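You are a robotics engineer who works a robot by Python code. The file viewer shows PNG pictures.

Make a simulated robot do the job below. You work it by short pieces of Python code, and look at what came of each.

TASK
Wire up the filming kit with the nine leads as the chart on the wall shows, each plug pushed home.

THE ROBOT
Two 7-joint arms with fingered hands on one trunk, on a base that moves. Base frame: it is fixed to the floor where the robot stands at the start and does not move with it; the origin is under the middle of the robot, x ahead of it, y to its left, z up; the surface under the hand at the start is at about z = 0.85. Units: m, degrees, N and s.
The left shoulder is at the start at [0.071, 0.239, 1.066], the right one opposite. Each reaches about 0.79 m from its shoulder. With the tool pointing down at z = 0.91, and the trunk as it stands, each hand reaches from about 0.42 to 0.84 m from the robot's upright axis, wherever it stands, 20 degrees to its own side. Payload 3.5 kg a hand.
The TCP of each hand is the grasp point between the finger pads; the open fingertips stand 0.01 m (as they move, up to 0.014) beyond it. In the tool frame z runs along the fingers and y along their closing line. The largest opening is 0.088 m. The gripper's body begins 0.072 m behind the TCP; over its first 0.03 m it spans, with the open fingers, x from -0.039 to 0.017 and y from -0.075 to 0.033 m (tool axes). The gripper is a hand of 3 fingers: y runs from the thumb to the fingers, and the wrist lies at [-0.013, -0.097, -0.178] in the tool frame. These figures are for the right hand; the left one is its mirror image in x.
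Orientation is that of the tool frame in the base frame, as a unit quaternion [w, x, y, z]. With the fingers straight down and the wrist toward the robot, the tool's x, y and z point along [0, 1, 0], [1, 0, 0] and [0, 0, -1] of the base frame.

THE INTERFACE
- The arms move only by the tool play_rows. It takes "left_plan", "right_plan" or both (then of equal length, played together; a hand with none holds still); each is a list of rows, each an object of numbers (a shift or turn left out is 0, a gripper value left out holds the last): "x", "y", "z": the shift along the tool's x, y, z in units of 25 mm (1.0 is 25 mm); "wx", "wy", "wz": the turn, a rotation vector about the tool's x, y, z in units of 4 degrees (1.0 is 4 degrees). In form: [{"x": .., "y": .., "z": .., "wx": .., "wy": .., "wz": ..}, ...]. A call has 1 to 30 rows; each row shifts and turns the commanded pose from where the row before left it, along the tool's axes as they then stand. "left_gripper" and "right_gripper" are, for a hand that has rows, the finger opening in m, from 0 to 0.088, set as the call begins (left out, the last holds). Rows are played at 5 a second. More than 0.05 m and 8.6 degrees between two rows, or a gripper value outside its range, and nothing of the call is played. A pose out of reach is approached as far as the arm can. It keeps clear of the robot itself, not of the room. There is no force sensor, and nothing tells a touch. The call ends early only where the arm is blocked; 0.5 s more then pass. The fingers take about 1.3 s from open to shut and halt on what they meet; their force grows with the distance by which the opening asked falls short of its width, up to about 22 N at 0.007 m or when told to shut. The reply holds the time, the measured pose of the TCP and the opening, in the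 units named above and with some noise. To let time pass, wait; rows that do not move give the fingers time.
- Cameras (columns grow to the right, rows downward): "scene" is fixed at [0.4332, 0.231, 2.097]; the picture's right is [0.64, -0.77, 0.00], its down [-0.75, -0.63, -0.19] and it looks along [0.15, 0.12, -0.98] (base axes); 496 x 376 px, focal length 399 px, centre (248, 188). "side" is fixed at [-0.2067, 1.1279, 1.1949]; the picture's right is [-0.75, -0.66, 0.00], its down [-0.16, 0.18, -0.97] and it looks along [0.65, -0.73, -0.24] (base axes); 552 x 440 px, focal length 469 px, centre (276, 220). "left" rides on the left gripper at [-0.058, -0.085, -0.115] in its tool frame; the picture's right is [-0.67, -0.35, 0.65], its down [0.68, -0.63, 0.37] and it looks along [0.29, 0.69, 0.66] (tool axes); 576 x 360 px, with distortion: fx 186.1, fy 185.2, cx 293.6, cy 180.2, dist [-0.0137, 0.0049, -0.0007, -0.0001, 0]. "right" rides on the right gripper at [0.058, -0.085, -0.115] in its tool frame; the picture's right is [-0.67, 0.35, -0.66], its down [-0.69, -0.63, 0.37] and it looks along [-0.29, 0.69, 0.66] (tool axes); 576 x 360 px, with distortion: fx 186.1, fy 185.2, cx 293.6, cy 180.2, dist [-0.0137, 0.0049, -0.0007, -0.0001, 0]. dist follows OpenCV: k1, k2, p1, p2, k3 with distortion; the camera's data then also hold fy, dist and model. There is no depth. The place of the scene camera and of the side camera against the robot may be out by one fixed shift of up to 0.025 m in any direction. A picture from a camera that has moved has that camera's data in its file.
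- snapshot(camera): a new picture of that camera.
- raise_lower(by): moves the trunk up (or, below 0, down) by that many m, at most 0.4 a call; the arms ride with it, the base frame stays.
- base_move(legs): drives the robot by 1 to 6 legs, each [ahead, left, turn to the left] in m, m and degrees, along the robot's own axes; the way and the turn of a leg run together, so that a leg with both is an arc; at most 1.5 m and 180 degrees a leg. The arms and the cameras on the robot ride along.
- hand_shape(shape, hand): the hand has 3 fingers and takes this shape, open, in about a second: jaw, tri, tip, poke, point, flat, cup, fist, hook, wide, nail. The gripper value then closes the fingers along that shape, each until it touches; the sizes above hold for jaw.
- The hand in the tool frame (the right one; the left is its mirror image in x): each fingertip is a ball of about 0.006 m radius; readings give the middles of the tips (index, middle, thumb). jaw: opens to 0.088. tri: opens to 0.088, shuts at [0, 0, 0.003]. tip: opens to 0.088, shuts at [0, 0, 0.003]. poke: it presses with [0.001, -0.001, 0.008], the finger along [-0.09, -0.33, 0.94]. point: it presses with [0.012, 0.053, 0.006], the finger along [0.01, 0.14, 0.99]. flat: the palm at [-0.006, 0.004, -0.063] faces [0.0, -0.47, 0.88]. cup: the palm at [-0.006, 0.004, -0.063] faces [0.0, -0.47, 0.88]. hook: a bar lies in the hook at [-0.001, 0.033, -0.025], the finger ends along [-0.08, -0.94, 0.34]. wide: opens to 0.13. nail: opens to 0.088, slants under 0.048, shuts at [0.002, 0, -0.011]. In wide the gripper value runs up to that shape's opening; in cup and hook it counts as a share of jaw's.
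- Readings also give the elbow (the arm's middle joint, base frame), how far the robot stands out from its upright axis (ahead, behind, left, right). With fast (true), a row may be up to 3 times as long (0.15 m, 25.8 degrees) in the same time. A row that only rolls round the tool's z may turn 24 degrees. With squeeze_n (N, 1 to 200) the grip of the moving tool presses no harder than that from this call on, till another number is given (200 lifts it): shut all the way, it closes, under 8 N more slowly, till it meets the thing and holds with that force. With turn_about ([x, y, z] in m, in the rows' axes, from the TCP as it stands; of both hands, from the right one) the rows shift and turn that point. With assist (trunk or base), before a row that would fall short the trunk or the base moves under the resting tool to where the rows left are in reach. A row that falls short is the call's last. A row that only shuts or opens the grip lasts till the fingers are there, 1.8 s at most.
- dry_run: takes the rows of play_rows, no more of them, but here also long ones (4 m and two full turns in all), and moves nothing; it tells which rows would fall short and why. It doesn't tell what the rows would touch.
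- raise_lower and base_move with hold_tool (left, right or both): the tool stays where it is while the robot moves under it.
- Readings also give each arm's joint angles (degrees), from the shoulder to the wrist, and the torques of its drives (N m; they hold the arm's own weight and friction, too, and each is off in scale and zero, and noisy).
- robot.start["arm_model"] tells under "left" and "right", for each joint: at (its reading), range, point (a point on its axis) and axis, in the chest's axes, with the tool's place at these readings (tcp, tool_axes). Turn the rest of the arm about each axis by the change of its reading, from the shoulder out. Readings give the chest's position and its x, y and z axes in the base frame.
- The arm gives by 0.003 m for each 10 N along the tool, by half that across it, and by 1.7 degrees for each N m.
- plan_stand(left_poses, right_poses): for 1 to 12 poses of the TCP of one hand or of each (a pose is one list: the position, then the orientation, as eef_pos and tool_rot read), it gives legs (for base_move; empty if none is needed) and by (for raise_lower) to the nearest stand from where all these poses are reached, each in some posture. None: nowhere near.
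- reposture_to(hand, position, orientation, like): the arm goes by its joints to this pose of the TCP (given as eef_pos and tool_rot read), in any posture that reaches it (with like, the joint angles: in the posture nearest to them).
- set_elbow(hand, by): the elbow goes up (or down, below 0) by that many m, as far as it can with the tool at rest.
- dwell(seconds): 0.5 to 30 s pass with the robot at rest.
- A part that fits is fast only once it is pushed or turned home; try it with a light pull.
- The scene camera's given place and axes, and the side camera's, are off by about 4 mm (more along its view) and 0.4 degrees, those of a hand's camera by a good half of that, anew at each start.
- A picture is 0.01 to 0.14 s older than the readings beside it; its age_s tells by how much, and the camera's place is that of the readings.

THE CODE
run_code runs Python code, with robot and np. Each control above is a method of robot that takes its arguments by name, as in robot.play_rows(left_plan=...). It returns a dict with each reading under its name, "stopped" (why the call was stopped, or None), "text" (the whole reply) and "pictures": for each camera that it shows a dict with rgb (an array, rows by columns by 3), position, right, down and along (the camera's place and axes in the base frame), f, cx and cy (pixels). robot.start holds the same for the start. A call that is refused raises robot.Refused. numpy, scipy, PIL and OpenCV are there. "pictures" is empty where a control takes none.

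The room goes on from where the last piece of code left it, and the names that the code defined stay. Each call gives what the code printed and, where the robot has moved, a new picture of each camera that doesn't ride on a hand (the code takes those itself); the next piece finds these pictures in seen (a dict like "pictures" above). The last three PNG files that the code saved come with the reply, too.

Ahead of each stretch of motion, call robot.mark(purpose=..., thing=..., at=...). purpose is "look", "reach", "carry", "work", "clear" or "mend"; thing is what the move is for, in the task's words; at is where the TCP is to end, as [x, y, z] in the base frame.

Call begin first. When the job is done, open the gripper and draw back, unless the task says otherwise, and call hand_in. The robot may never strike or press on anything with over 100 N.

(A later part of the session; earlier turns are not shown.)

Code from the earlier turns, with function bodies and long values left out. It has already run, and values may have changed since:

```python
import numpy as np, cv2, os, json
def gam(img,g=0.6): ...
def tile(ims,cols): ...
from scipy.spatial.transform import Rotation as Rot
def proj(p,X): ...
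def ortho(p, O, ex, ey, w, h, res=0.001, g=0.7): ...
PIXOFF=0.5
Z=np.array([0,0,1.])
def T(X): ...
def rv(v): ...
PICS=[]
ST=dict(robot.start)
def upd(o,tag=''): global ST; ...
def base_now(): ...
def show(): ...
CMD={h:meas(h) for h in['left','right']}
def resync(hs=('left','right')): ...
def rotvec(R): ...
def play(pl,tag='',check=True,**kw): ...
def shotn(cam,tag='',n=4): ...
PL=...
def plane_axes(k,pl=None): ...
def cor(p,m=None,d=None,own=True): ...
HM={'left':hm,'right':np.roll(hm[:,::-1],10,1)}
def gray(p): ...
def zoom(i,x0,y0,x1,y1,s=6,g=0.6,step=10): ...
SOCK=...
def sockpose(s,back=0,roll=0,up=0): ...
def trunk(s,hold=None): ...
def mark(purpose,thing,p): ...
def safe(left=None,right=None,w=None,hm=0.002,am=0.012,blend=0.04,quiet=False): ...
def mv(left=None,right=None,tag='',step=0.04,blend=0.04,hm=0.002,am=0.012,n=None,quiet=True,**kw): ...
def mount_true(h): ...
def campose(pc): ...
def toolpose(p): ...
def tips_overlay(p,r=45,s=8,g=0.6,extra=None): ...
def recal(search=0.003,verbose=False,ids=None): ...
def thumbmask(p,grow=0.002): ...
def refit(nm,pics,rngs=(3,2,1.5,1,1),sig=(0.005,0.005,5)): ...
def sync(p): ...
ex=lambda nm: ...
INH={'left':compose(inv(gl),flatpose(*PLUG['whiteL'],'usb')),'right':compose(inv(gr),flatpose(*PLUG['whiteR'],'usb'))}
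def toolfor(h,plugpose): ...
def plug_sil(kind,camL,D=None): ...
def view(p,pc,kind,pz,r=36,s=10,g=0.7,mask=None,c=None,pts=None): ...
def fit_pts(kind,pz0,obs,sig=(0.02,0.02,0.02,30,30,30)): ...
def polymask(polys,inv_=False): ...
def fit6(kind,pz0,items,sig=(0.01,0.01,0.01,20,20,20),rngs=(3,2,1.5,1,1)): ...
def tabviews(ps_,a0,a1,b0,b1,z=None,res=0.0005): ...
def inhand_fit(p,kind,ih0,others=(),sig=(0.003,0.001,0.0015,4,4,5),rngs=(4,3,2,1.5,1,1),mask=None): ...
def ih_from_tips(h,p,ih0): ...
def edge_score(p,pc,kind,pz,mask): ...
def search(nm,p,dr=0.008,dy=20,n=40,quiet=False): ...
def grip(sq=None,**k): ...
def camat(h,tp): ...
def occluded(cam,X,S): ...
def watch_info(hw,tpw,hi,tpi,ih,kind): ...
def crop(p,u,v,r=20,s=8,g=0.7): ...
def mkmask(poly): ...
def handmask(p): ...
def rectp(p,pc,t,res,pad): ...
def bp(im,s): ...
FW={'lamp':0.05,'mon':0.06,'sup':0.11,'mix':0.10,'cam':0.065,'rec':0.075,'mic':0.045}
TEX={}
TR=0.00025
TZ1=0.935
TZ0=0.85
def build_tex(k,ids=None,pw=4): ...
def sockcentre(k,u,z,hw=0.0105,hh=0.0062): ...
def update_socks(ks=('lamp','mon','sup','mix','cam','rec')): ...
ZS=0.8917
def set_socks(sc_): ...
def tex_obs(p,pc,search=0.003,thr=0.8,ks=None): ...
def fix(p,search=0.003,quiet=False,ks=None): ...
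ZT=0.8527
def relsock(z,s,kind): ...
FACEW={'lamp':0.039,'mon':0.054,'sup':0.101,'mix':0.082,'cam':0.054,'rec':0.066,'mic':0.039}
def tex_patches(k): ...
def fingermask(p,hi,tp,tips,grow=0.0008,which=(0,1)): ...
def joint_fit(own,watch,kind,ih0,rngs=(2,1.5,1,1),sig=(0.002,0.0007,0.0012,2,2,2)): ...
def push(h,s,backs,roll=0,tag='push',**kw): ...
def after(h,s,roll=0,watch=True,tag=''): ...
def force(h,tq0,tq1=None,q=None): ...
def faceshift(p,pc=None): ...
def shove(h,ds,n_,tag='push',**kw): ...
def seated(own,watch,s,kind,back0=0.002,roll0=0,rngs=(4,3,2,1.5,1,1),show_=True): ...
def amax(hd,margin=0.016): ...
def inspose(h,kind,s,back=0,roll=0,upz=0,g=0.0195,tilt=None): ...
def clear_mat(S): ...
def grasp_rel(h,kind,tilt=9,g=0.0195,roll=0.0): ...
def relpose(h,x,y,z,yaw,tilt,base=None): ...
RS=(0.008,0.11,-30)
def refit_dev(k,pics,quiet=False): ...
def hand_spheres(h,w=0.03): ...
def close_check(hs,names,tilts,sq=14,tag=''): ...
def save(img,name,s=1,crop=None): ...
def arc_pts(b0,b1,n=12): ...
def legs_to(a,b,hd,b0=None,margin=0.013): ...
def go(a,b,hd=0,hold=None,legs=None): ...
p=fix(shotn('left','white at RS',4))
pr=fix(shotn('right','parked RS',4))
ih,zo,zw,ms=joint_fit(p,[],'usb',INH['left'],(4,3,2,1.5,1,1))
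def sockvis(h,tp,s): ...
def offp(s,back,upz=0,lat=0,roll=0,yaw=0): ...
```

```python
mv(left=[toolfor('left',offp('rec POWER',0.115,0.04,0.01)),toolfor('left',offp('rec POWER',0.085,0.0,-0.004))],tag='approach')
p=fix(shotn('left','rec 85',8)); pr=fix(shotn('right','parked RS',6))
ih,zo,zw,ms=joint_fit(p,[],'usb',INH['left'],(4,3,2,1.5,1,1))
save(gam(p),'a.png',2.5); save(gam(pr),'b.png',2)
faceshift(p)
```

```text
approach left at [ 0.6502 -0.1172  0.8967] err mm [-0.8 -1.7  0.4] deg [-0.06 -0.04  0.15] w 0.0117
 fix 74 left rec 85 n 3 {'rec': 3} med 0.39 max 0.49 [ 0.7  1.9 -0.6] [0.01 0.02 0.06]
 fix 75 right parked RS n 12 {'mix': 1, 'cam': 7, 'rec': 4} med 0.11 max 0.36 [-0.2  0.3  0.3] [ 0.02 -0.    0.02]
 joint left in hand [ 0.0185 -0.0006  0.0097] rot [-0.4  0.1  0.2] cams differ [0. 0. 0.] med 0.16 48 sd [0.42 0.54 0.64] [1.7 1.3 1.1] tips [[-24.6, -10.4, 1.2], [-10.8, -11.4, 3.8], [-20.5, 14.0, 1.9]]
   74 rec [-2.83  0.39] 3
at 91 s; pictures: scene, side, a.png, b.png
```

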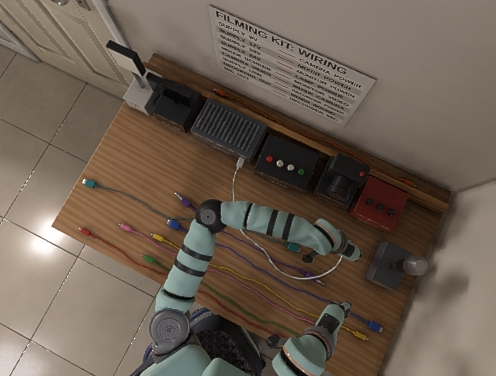

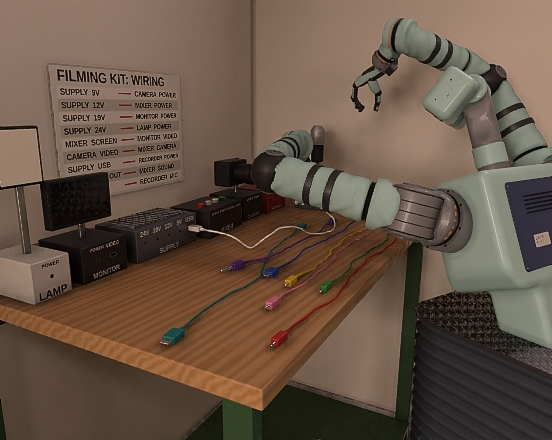

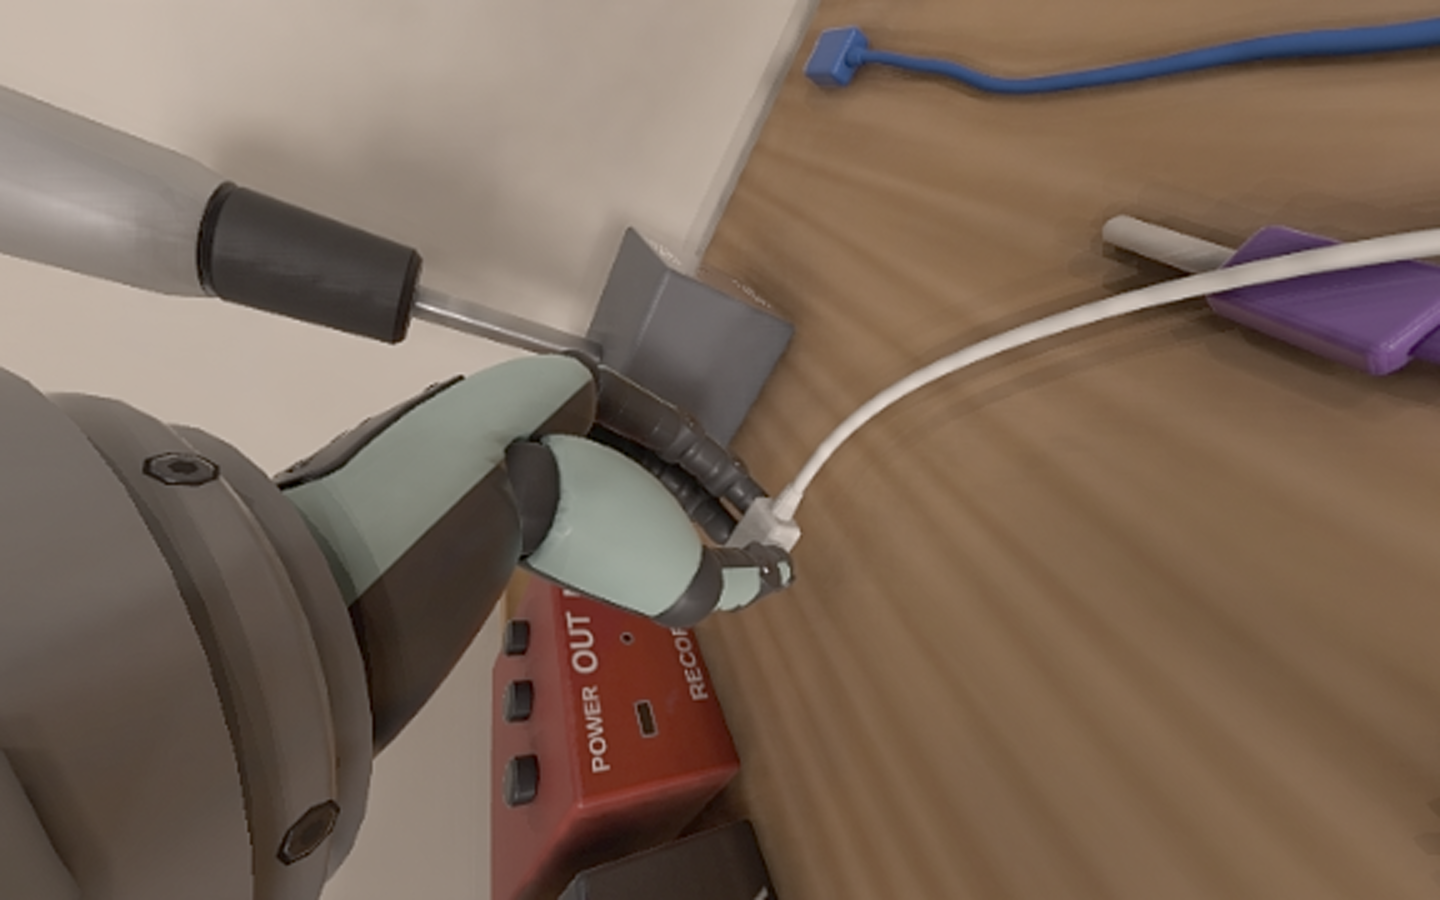

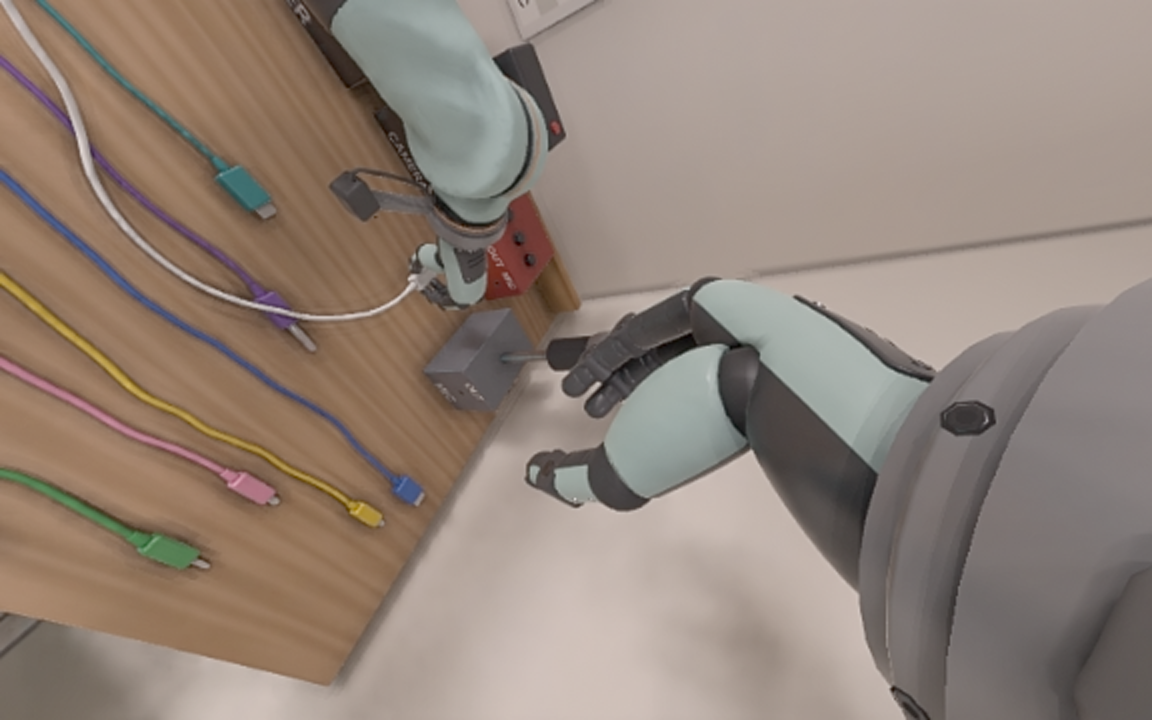

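```python
def faceview(p,k,res=0.0002,own=True,g=0.7):
    O,U,N=plane_axes(k); w=FW[k]; im=ortho(cor(p,own=own),O+U*w+Z*0.935,-U,-Z,2*w,0.085,res,g).astype(np.uint8).copy()
    for s_,(kk,u) in SOCK.items():
        if kk==k: cv2.drawMarker(im,(int(round((w-u)/res-0.5)),int(round((0.935-ZS)/res-0.5))),(0,255,255),cv2.MARKER_CROSS,7,1)
    cv2.line(im,(0,int((0.935-ZT)/res)),(im.shape[1],int((0.935-ZT)/res)),(0,255,0),1); cv2.putText(im,str(p['id']),(5,15),0,0.5,(255,255,0),1)
    return im
save(tile([faceview(PICS[74],'rec',own=False),faceview(PICS[74],'rec'),faceview(PICS[73],'rec')],2),'a.png')
```

```text
at 91 s; pictures: a.png
```

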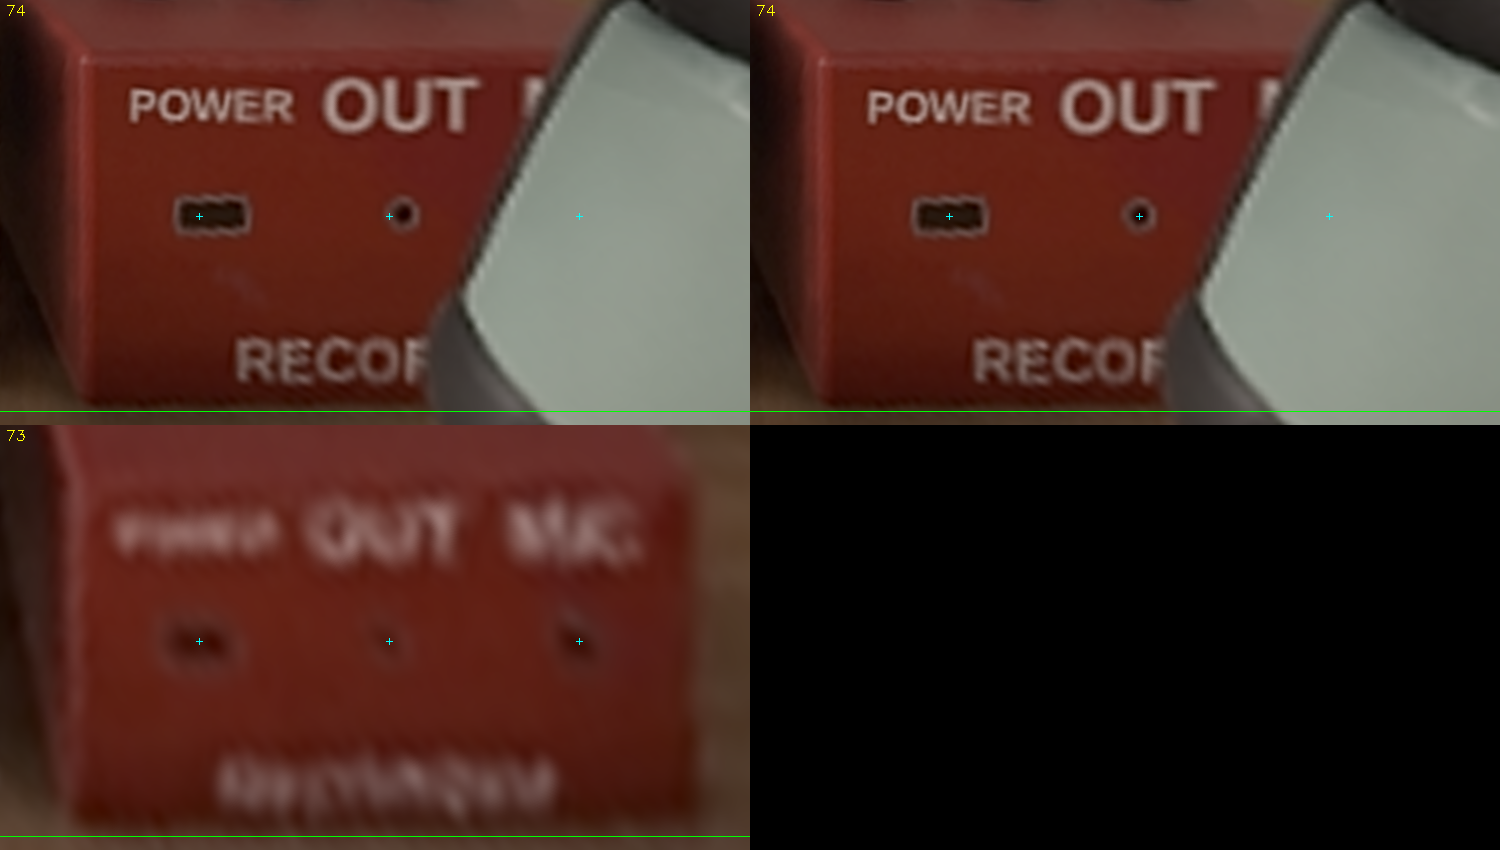

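```python
p=PICS[74]
build_tex('rec'); print(sockcentre('rec',SOCK['rec POWER'][1],ZS),SOCK['rec POWER'],sockcentre('rec',SOCK['rec OUT'][1],ZS,0.006,0.006),SOCK['rec OUT'])
def dcmd(p): h=p['cam']; tp=toolpose(p); print(' tool minus cmd',np.round(T(tp[0]-CMD[h][0])*1000,2),np.round(T(rotvec(tp[1]@CMD[h][1].T)),2))
dcmd(p); sync(p); INH['left']=ih
push('left','rec POWER',[0.06,0.035,0.02,0.014],tag='approach')
own,ws,ih,zo=after('left','rec POWER',watch=False,tag='rec 14')
TQ0=np.array(ST['left_joint torques']); save(gam(own),'b.png',2.5)
```

```text
(np.float64(0.03502414753036833), np.float64(0.8916901278516837), np.float32(0.96023166)) ('rec', np.float64(0.03504199201055449)) (np.float64(-0.0029814904823464577), np.float64(0.8917839145734674), np.float32(0.5888594)) ('rec', np.float64(-0.0029580079894455102))
 tool minus cmd [ 0.7  -0.18  0.89] [ 0.05 -0.06  0.21]
  approach left at [ 0.7212 -0.1128  0.8977] err mm [-0.8 -0.7  1.2] deg [-0.13  0.1  -0.3 ] w 0.0106
 fix 76 left rec 14 n 3 {'cam': 3} med 0.04 max 0.06 [0.5 1.6 0.2] [ 0.05 -0.01  0.02]
 tool minus cmd [0.1 0.1 1. ] [-0.21  0.03 -0.33] [15.61, 4.78, 5.58, -0.39, 0.07, 0.41, 0.07] [[-0.0052, 0.0116, 0.0035], [0.0096, 0.0114, 0.0036], [-0.0005, -0.013, 0.0034]]
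 joint left in hand [ 0.019  -0.0004  0.0095] rot [-0.1 -1.  -0.5] cams differ [0. 0. 0.] med 0.15 48 sd [0.54 0.85 0.98] [2.2 1.8 1.5] tips [[-25.5, -10.8, 0.2], [-11.1, -11.3, 3.6], [-19.8, 13.5, 1.4]]
 in socket frame: face [-13.5  -0.2   1.4] tip [-4.6 -0.3  1.5] mm, turn(roll,pitch,yaw) [-0.3 -1.  -0.9]
at 92 s; pictures: scene, side, a.png, b.png
```

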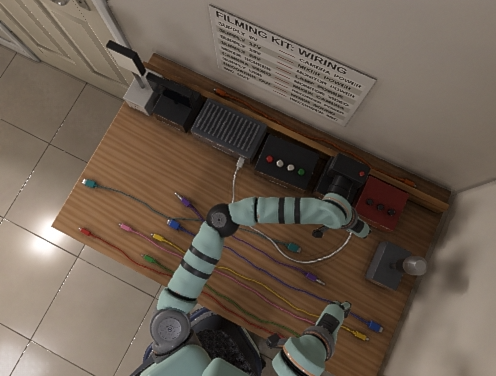

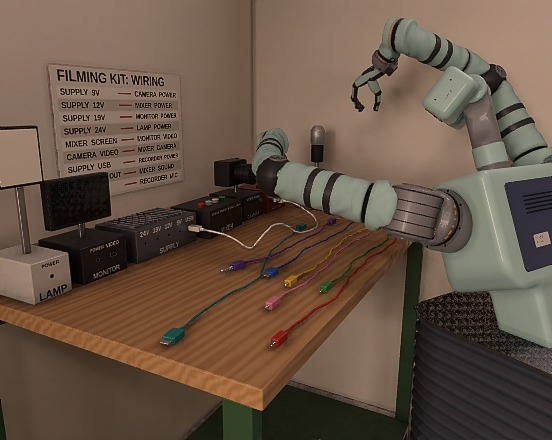

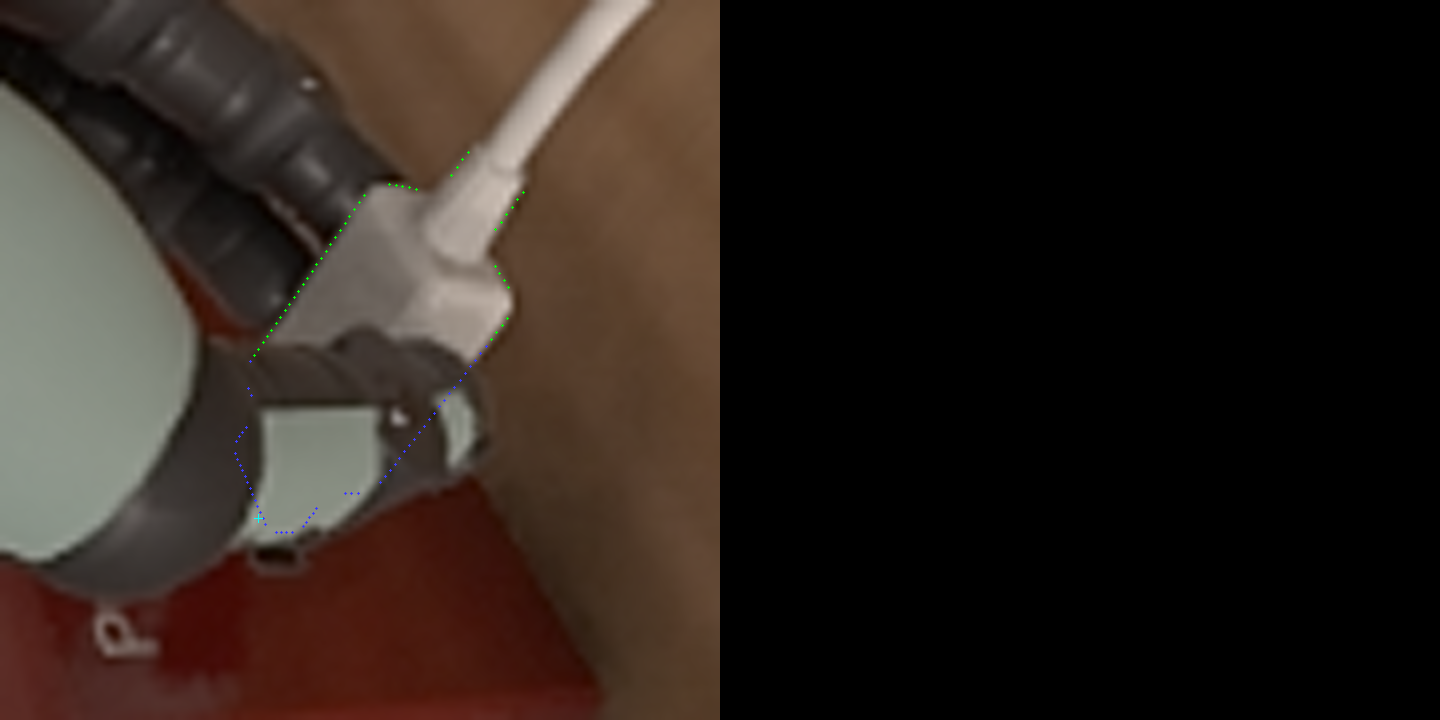

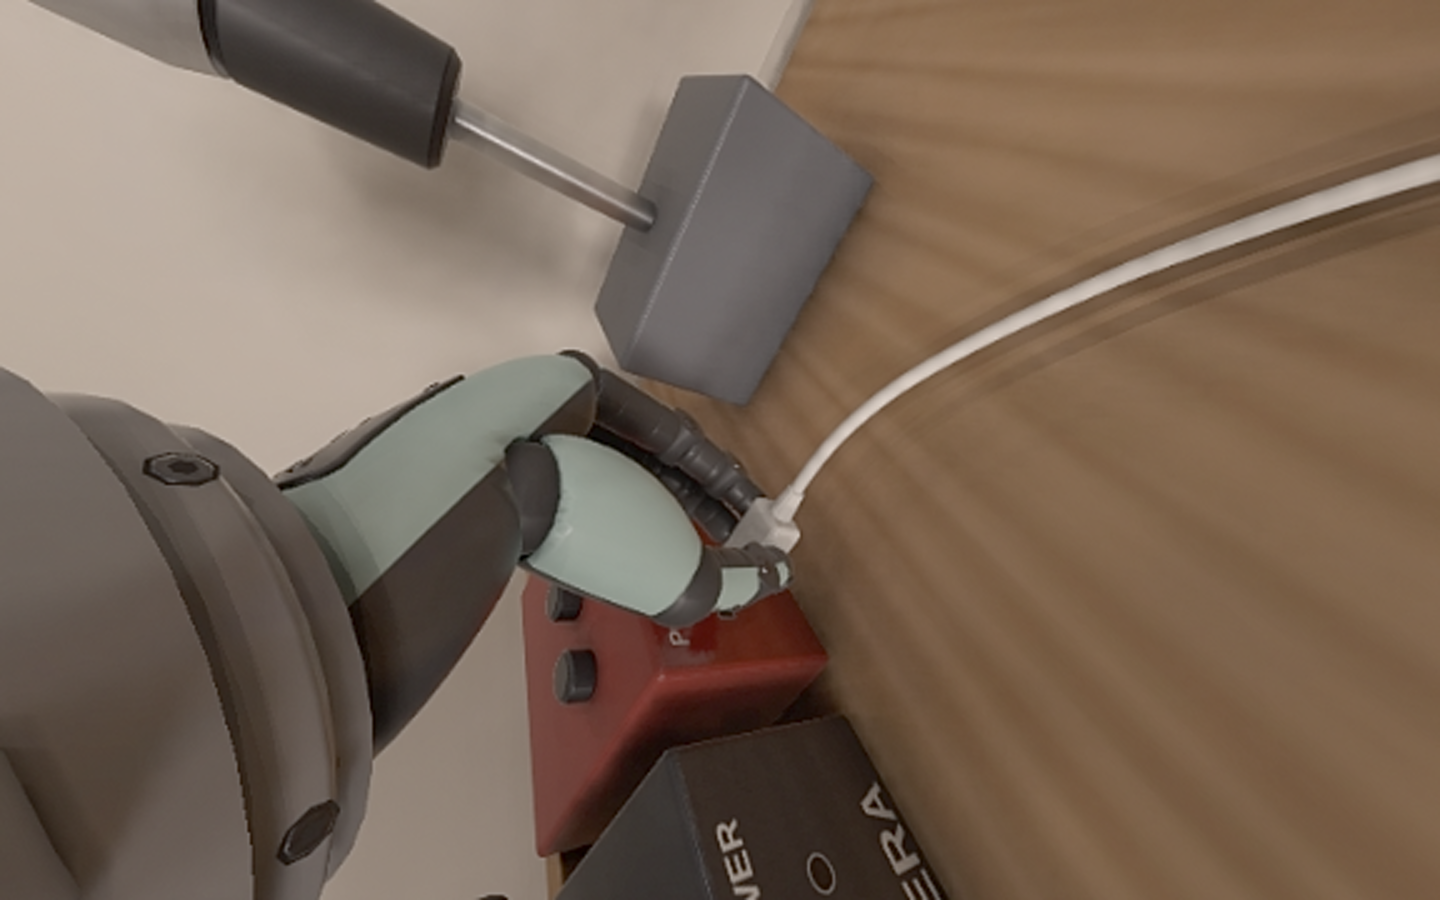

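```python
def rect(p,k,u0,u1,z0,z1,res=0.00025,pc=None):
    O,U,N=plane_axes(k); nx=int(round((u0-u1)/res)); ny=int(round((z1-z0)/res))
    gu,gz=np.meshgrid(u0-(np.arange(nx)+.5)*res,z1-(np.arange(ny)+.5)*res); X=O+gu.reshape(-1,1)*U+gz.reshape(-1,1)*Z
    uv=proj(pc or cor(p),X)-PIXOFF; mx,my=uv[:,0].reshape(ny,nx).astype(np.float32),uv[:,1].reshape(ny,nx).astype(np.float32)
    return cv2.remap(np.sqrt(np.maximum(p['rgb'].astype(np.float32),0)),mx,my,cv2.INTER_CUBIC),cv2.remap(thumbmask(p,0.001).astype(np.float32),mx,my,cv2.INTER_LINEAR,borderValue=1)>0.1
a,ma=rect(PICS[74],'rec',0.065,0.02,0.85,0.93); b,mb=rect(PICS[76],'rec',0.065,0.02,0.85,0.93)
ims=[]
for im,m in((a,ma),(b,mb)):
    im=cv2.resize(np.clip(im*20,0,255),None,fx=3,fy=3,interpolation=cv2.INTER_CUBIC).astype(np.uint8).copy()
    for u in np.arange(0.06,0.02,-0.01):
        for z in np.arange(ZS-0.04,0.93,0.01): cv2.drawMarker(im,(int((0.065-u)/0.00025*3),int((0.93-z)/0.00025*3)),(0,255,255),cv2.MARKER_CROSS,7,1)
    ims.append(im)
save(tile(ims,2),'a.png')
```

```text
at 92 s; pictures: a.png
```

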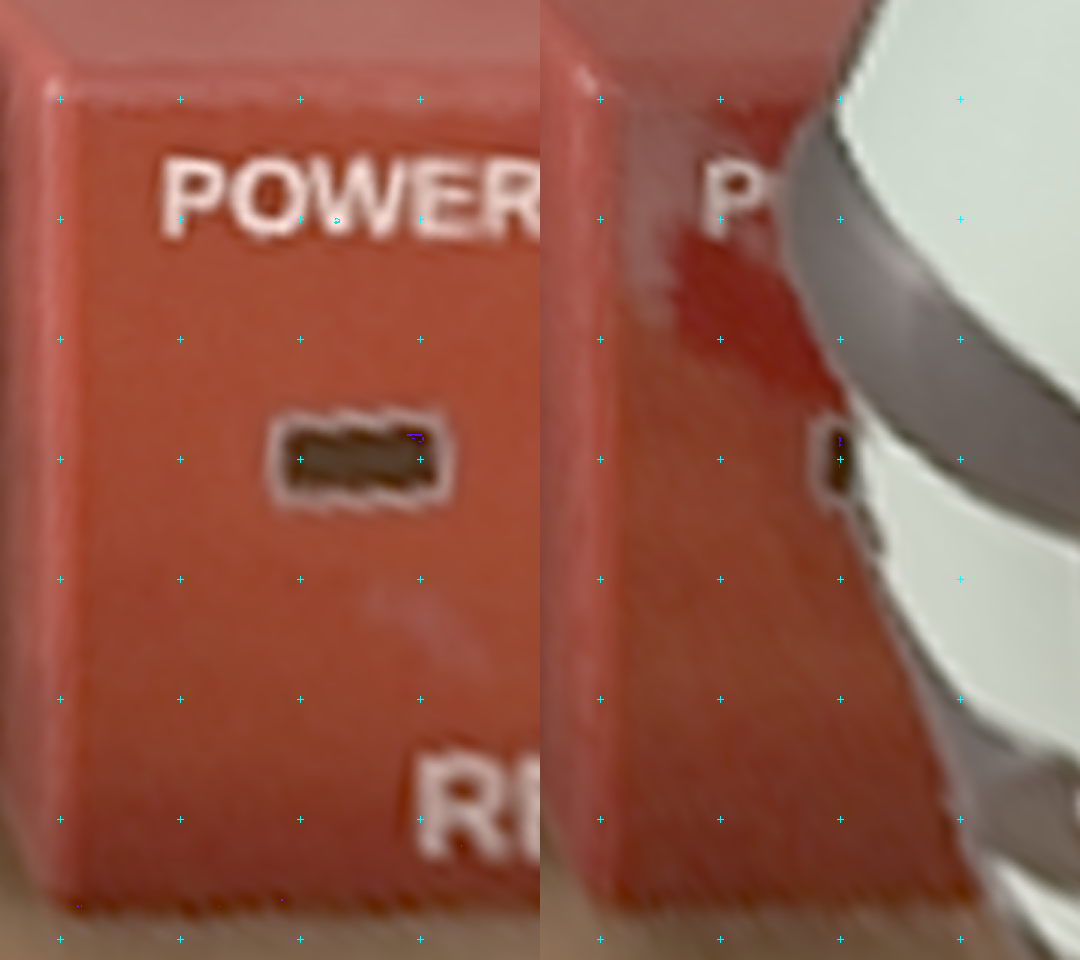

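```python
def avgpose(ps):
    R=Rot.from_matrix([p[1] for p in ps]).mean().as_matrix(); return np.mean([p[0] for p in ps],0),R
INH['left']=avgpose([INH['left'],ih]); sync(own)
mark('work','white lead: push plug home in RECORDER POWER',toolfor('left',sockpose('rec POWER',0))[0])
push('left','rec POWER',[0.0115,0.009,0.006,0.003,0.0,-0.002],tag='push')
print('force',force('left',TQ0))
own=fix(shotn('left','rec pushed',6),ks=['cam']); dcmd(own); faceshift(own,cor(own))
ih,zo,zw,ms=joint_fit(own,[],'usb',INH['left'],(4,3,2,1.5,1,1),sig=(0.004,0.0015,0.0015,3,3,3)); relsock(zo,'rec POWER','usb')
b,mb=rect(own,'rec',0.065,0.02,0.85,0.93)
def gridim(im,u0,u1,z1=0.93):
    im=cv2.resize(np.clip(np.nan_to_num(im)*20,0,255),None,fx=2,fy=2,interpolation=cv2.INTER_CUBIC).clip(0,255).astype(np.uint8).copy()
    for u in np.arange(np.floor(u0*100)/100,u1,-0.01):
        for z in np.arange(ZS-0.04,z1,0.01): cv2.drawMarker(im,(int((u0-u)/0.00025*2),int((z1-z)/0.00025*2)),(0,255,255),cv2.MARKER_CROSS,7,1)
    return im
save(np.hstack([gridim(a,0.065,0.02),gridim(b,0.065,0.02),view(own,cor(own),'usb',zo,40,8,mask=ms[0],pts=[sockpose('rec POWER')[0]])]),'a.png')
save(gam(own),'b.png',2.5)
```

```text
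push left at [ 0.734  -0.1158  0.8965] err mm [-3.8 -3.6 -0. ] deg [-0.04  0.28  0.12] w 0.0097
force [10.8  0.1 -1. ]
 fix 77 left rec pushed n 5 {'cam': 5} med 0.05 max 0.05 [ 0.3  2.4 -0.2] [ 0.08 -0.    0.03]
 tool minus cmd [-3.21 -2.31  0.45] [0.03 0.23 0.17]
   77 cam [-0.02 -0.01] 5
 joint left in hand [ 0.0155 -0.0008  0.0101] rot [-1.3  2.   5.3] cams differ [0. 0. 0.] med 0.16 48 sd [0.49 0.86 0.97] [2.2 1.7 1.6] tips [[-24.0, -9.7, 0.1], [-9.1, -11.1, 4.4], [-19.0, 14.3, 2.6]]
 in socket frame: face [-4.2 -1.8 -0.9] tip [ 4.6 -1.  -1.2] mm, turn(roll,pitch,yaw) [-1.3  2.2  5.5]
at 94 s; pictures: scene, side, a.png, b.png
```

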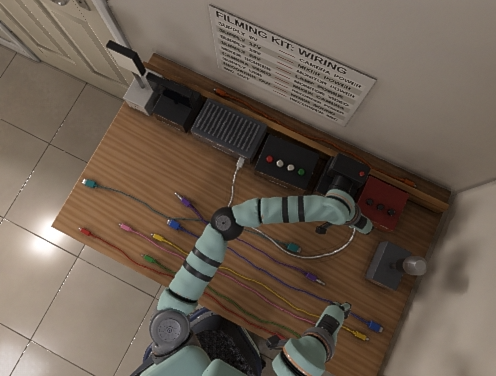

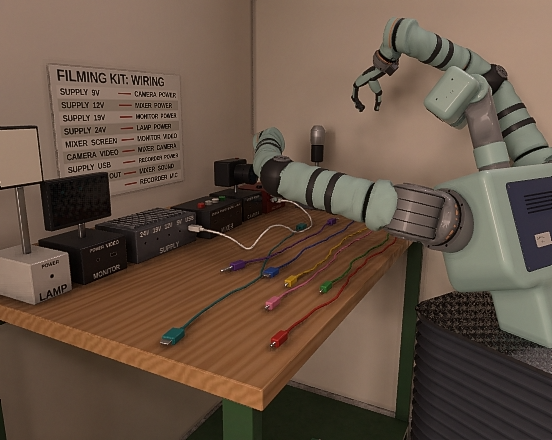

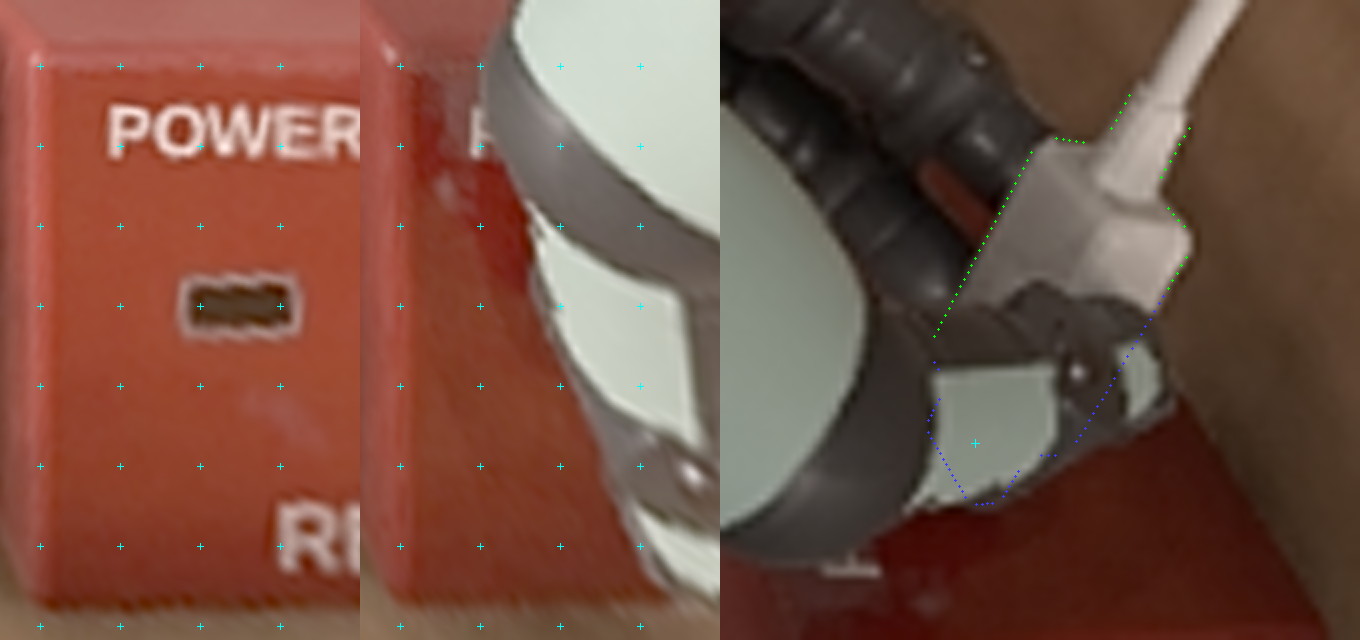

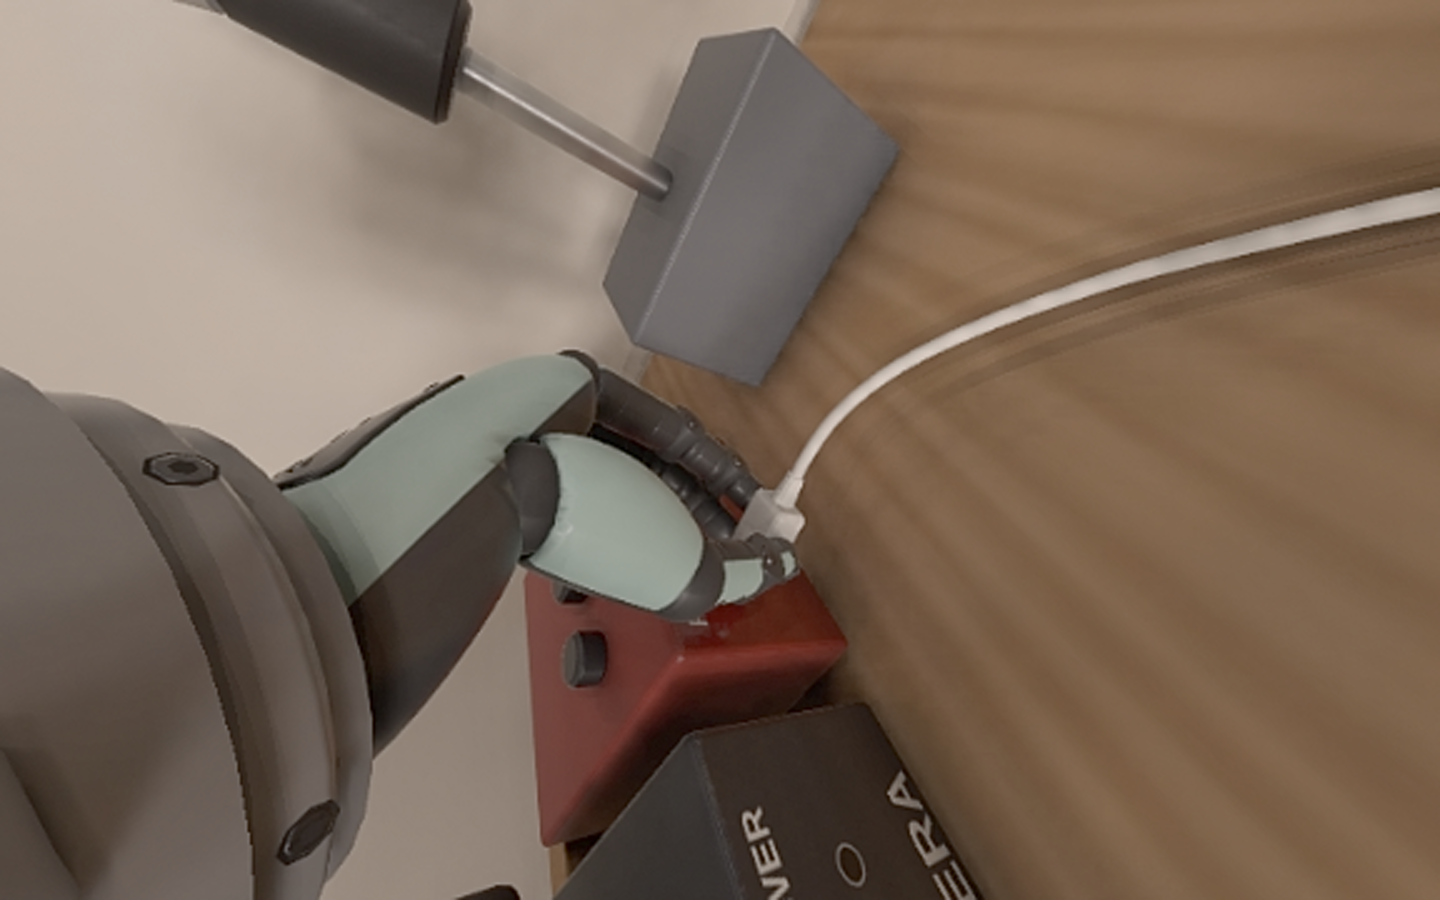

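```python
def pushl(h,s,seq,roll=0,tag='push',**kw):
    # seq: (back, lateral, up) in m
    return play({h:[toolfor(h,offp(s,b,u,l,roll)) for b,l,u in seq]},tag,**kw)
pushl('left','rec POWER',[(-0.0025,0.002,0),(-0.004,0.0032,0),(-0.006,0.0036,0),(-0.008,0.004,0)])
print('force',force('left',TQ0))
own=fix(shotn('left','rec pushed',6),ks=['cam']); dcmd(own)
ih,zo,zw,ms=joint_fit(own,[],'usb',ih,(4,3,2,1.5,1,1),sig=(0.004,0.0015,0.0015,3,3,3)); relsock(zo,'rec POWER','usb')
b,mb=rect(own,'rec',0.065,0.02,0.85,0.93)
save(np.hstack([gridim(a,0.065,0.02),gridim(b,0.065,0.02),view(own,cor(own),'usb',zo,40,8,mask=ms[0],pts=[sockpose('rec POWER')[0]])]),'a.png')
pr=fix(shotn('right','parked RS',6)); save(zoom(pr,170,80,290,170,9,0.7),'b.png')
```

```text
push left at [ 0.7396 -0.1099  0.8965] err mm [-4.3 -1.6 -0. ] deg [0.17 0.13 0.14] w 0.0097
force [10.8 -1.1 -2.1]
 fix 78 left rec pushed n 6 {'cam': 6} med 0.05 max 0.21 [ 0.8  1.1 -0.4] [ 0.   -0.01  0.01]
 tool minus cmd [-3.08 -0.89  0.39] [0.15 0.12 0.21]
 joint left in hand [ 0.0161 -0.0004  0.0097] rot [-0.7 -1.1 -1.5] cams differ [0. 0. 0.] med 0.15 53 sd [0.46 0.82 0.95] [2.2 1.7 1.5] tips [[-24.2, -9.8, -0.0], [-9.2, -10.9, 3.9], [-17.9, 13.5, 2.5]]
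 in socket frame: face [ 2.4  3.2 -0.4] tip [11.2  3.9 -0.5] mm, turn(roll,pitch,yaw) [-1.8  0.9  4.1]
 fix 79 right parked RS n 16 {'mix': 3, 'cam': 13} med 0.08 max 0.94 [ 0.8 -0.2  0.6] [ 0.02 -0.05 -0.02]
at 95 s; pictures: scene, side, a.png, b.png
```

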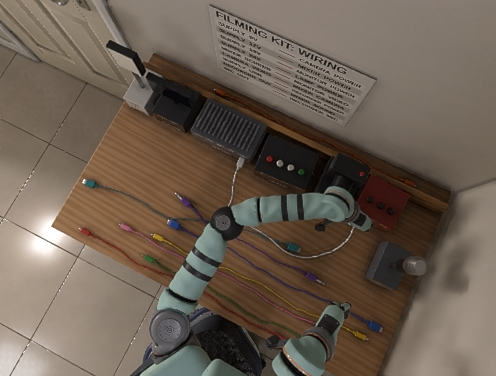

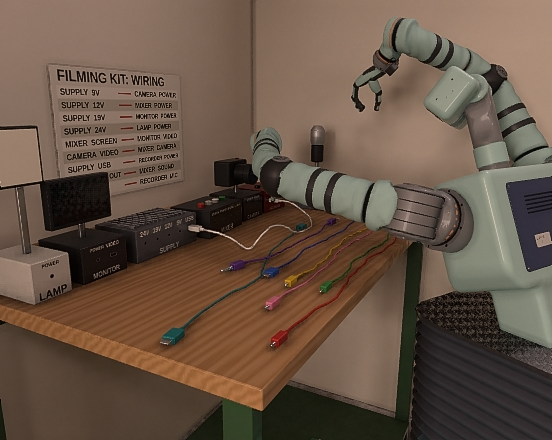

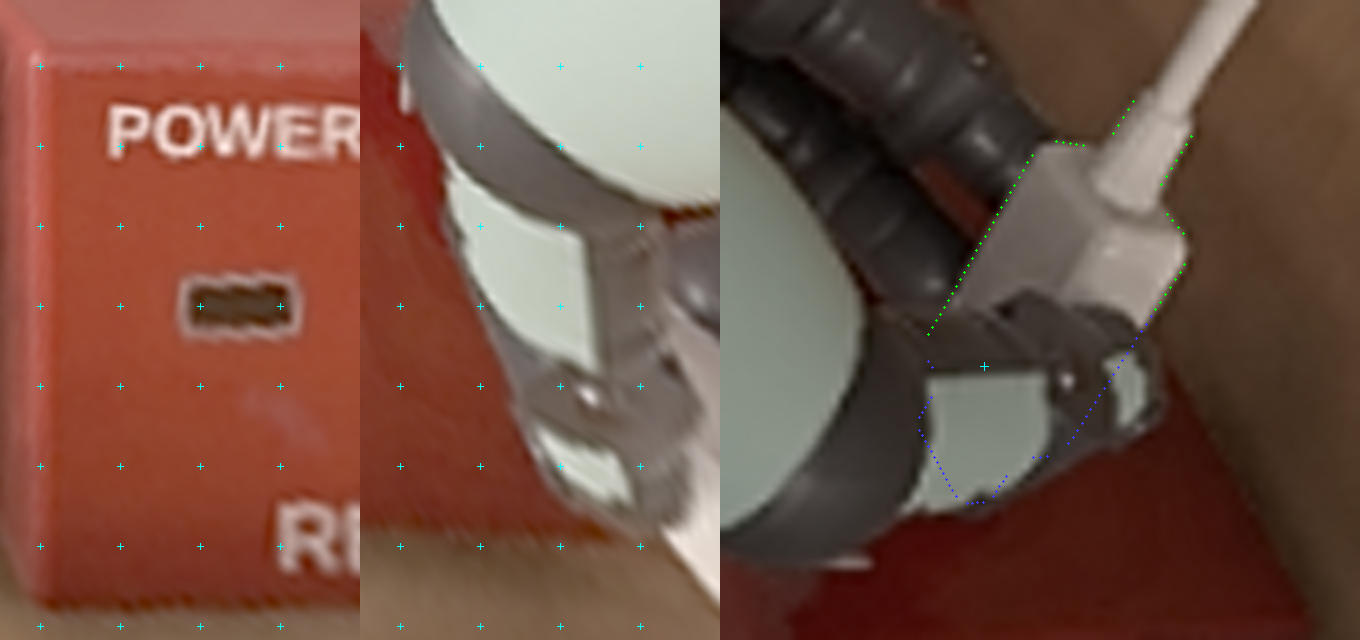

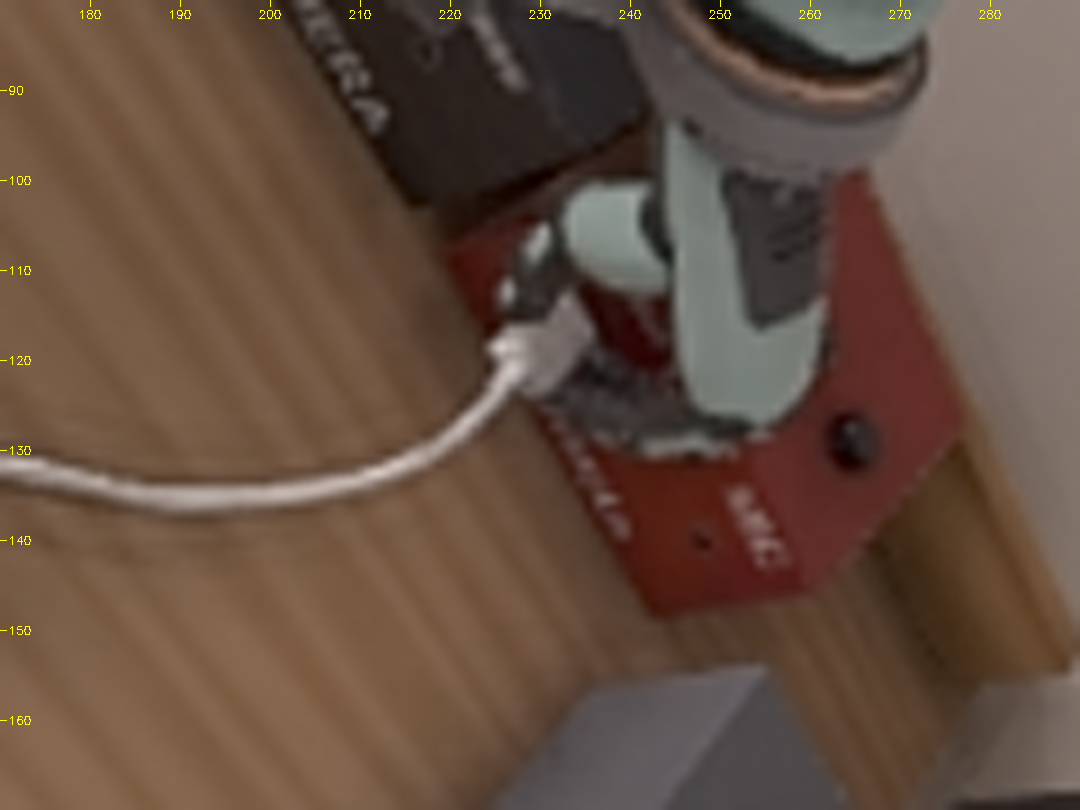

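```python
PL_old=list(PL['rec'])
def dev_search(k,pics,da=(-0.002,0.014),db=(-0.008,0.008),dyaw=(-8,8),base=None):
    # direct photometric search of the device pose (a, b, yaw)
    t=cv2.GaussianBlur(TEX[k],(0,0),2.0); O0=list(base or PL[k]); w=FW[k]; u0=np.mean([u for kk,u in SOCK.values() if kk==k])
    res=0.0005; us=np.arange(u0+FACEW[k]-0.003,u0-FACEW[k]+0.003,-res); zs=np.arange(0.921,0.8555,-res); gu,gz=np.meshgrid(us,zs)
    tx=cv2.remap(t,((w-gu)/TR-.5).astype(np.float32),((TZ1-gz)/TR-.5).astype(np.float32),cv2.INTER_LINEAR)
    def score(x,p,extra):
        O,U,N=plane_axes(k,[O0[0]+x[0],O0[1]+x[2],O0[2]+x[1]]); X=O+gu.reshape(-1,1)*U+gz.reshape(-1,1)*Z; uv=(proj(extra[0],X)-PIXOFF).astype(np.float32)
        mx,my=uv[:,0].reshape(gu.shape),uv[:,1].reshape(gu.shape); im=cv2.remap(gray(p),mx,my,cv2.INTER_CUBIC); ok=cv2.remap(extra[1],mx,my,cv2.INTER_LINEAR)
        def hp(a): return (a-cv2.GaussianBlur(a*ok,(0,0),8)/np.maximum(cv2.GaussianBlur(ok,(0,0),8),1e-3))*ok
        A_,B_=hp(im),hp(extra[2]); return (A_*B_).sum()/np.sqrt((A_*A_).sum()*(B_*B_).sum()+1e-9)
    return score,tx,O0
def redmask(p):
    r=p['rgb']; m=((r[...,0]>1.35*r[...,1])&(r[...,0]>1.35*r[...,2])&(r[...,0]>1.8*r[...,1]-5)).astype(np.uint8); return m
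# outline of the recorder: overlay the box for candidate poses
def box_pts(k,pl,depth=0.121):
    O,U,N=plane_axes(k,pl); u0=np.mean([u for kk,u in SOCK.values() if kk==k]); hw=FACEW[k]
    C=lambda u,d,z:O+U*(u0+u*hw)+N*d+Z*z; E=[]
    for z in(ZT,0.9255):
        E+=[(C(1,0,z),C(-1,0,z)),(C(1,0,z),C(1,depth,z)),(C(-1,0,z),C(-1,depth,z)),(C(1,depth,z),C(-1,depth,z))]
    E+=[(C(u,d,ZT),C(u,d,0.9255)) for u in(1,-1) for d in(0,depth)]
    return np.vstack([a+(b-a)*t for a,b in E for t in np.linspace(0,1,25)])
def overlay(p,X,x0,y0,x1,y1,s=8,col=(0,255,0)):
    im=zoom(p,x0,y0,x1,y1,s,0.7)
    for q in (proj(cor(p),X)-[x0,y0])*s: cv2.circle(im,(int(q[0]),int(q[1])),1,col,-1)
    return im
print(FACEW)
P73,P78,P79=PICS[73],PICS[78],PICS[79]
X=box_pts('rec',PL['rec'])
save(tile([overlay(P73,X,205,75,295,160,8),overlay(P79,X,205,75,295,160,8),overlay(PICS[76],X,200,220,350,350,5),overlay(P78,X,200,210,350,340,5)],2),'a.png')
```

```text
{'lamp': 0.039, 'mon': 0.054, 'sup': 0.101, 'mix': 0.082, 'cam': 0.054, 'rec': 0.066, 'mic': 0.039}
at 95 s; pictures: a.png
```

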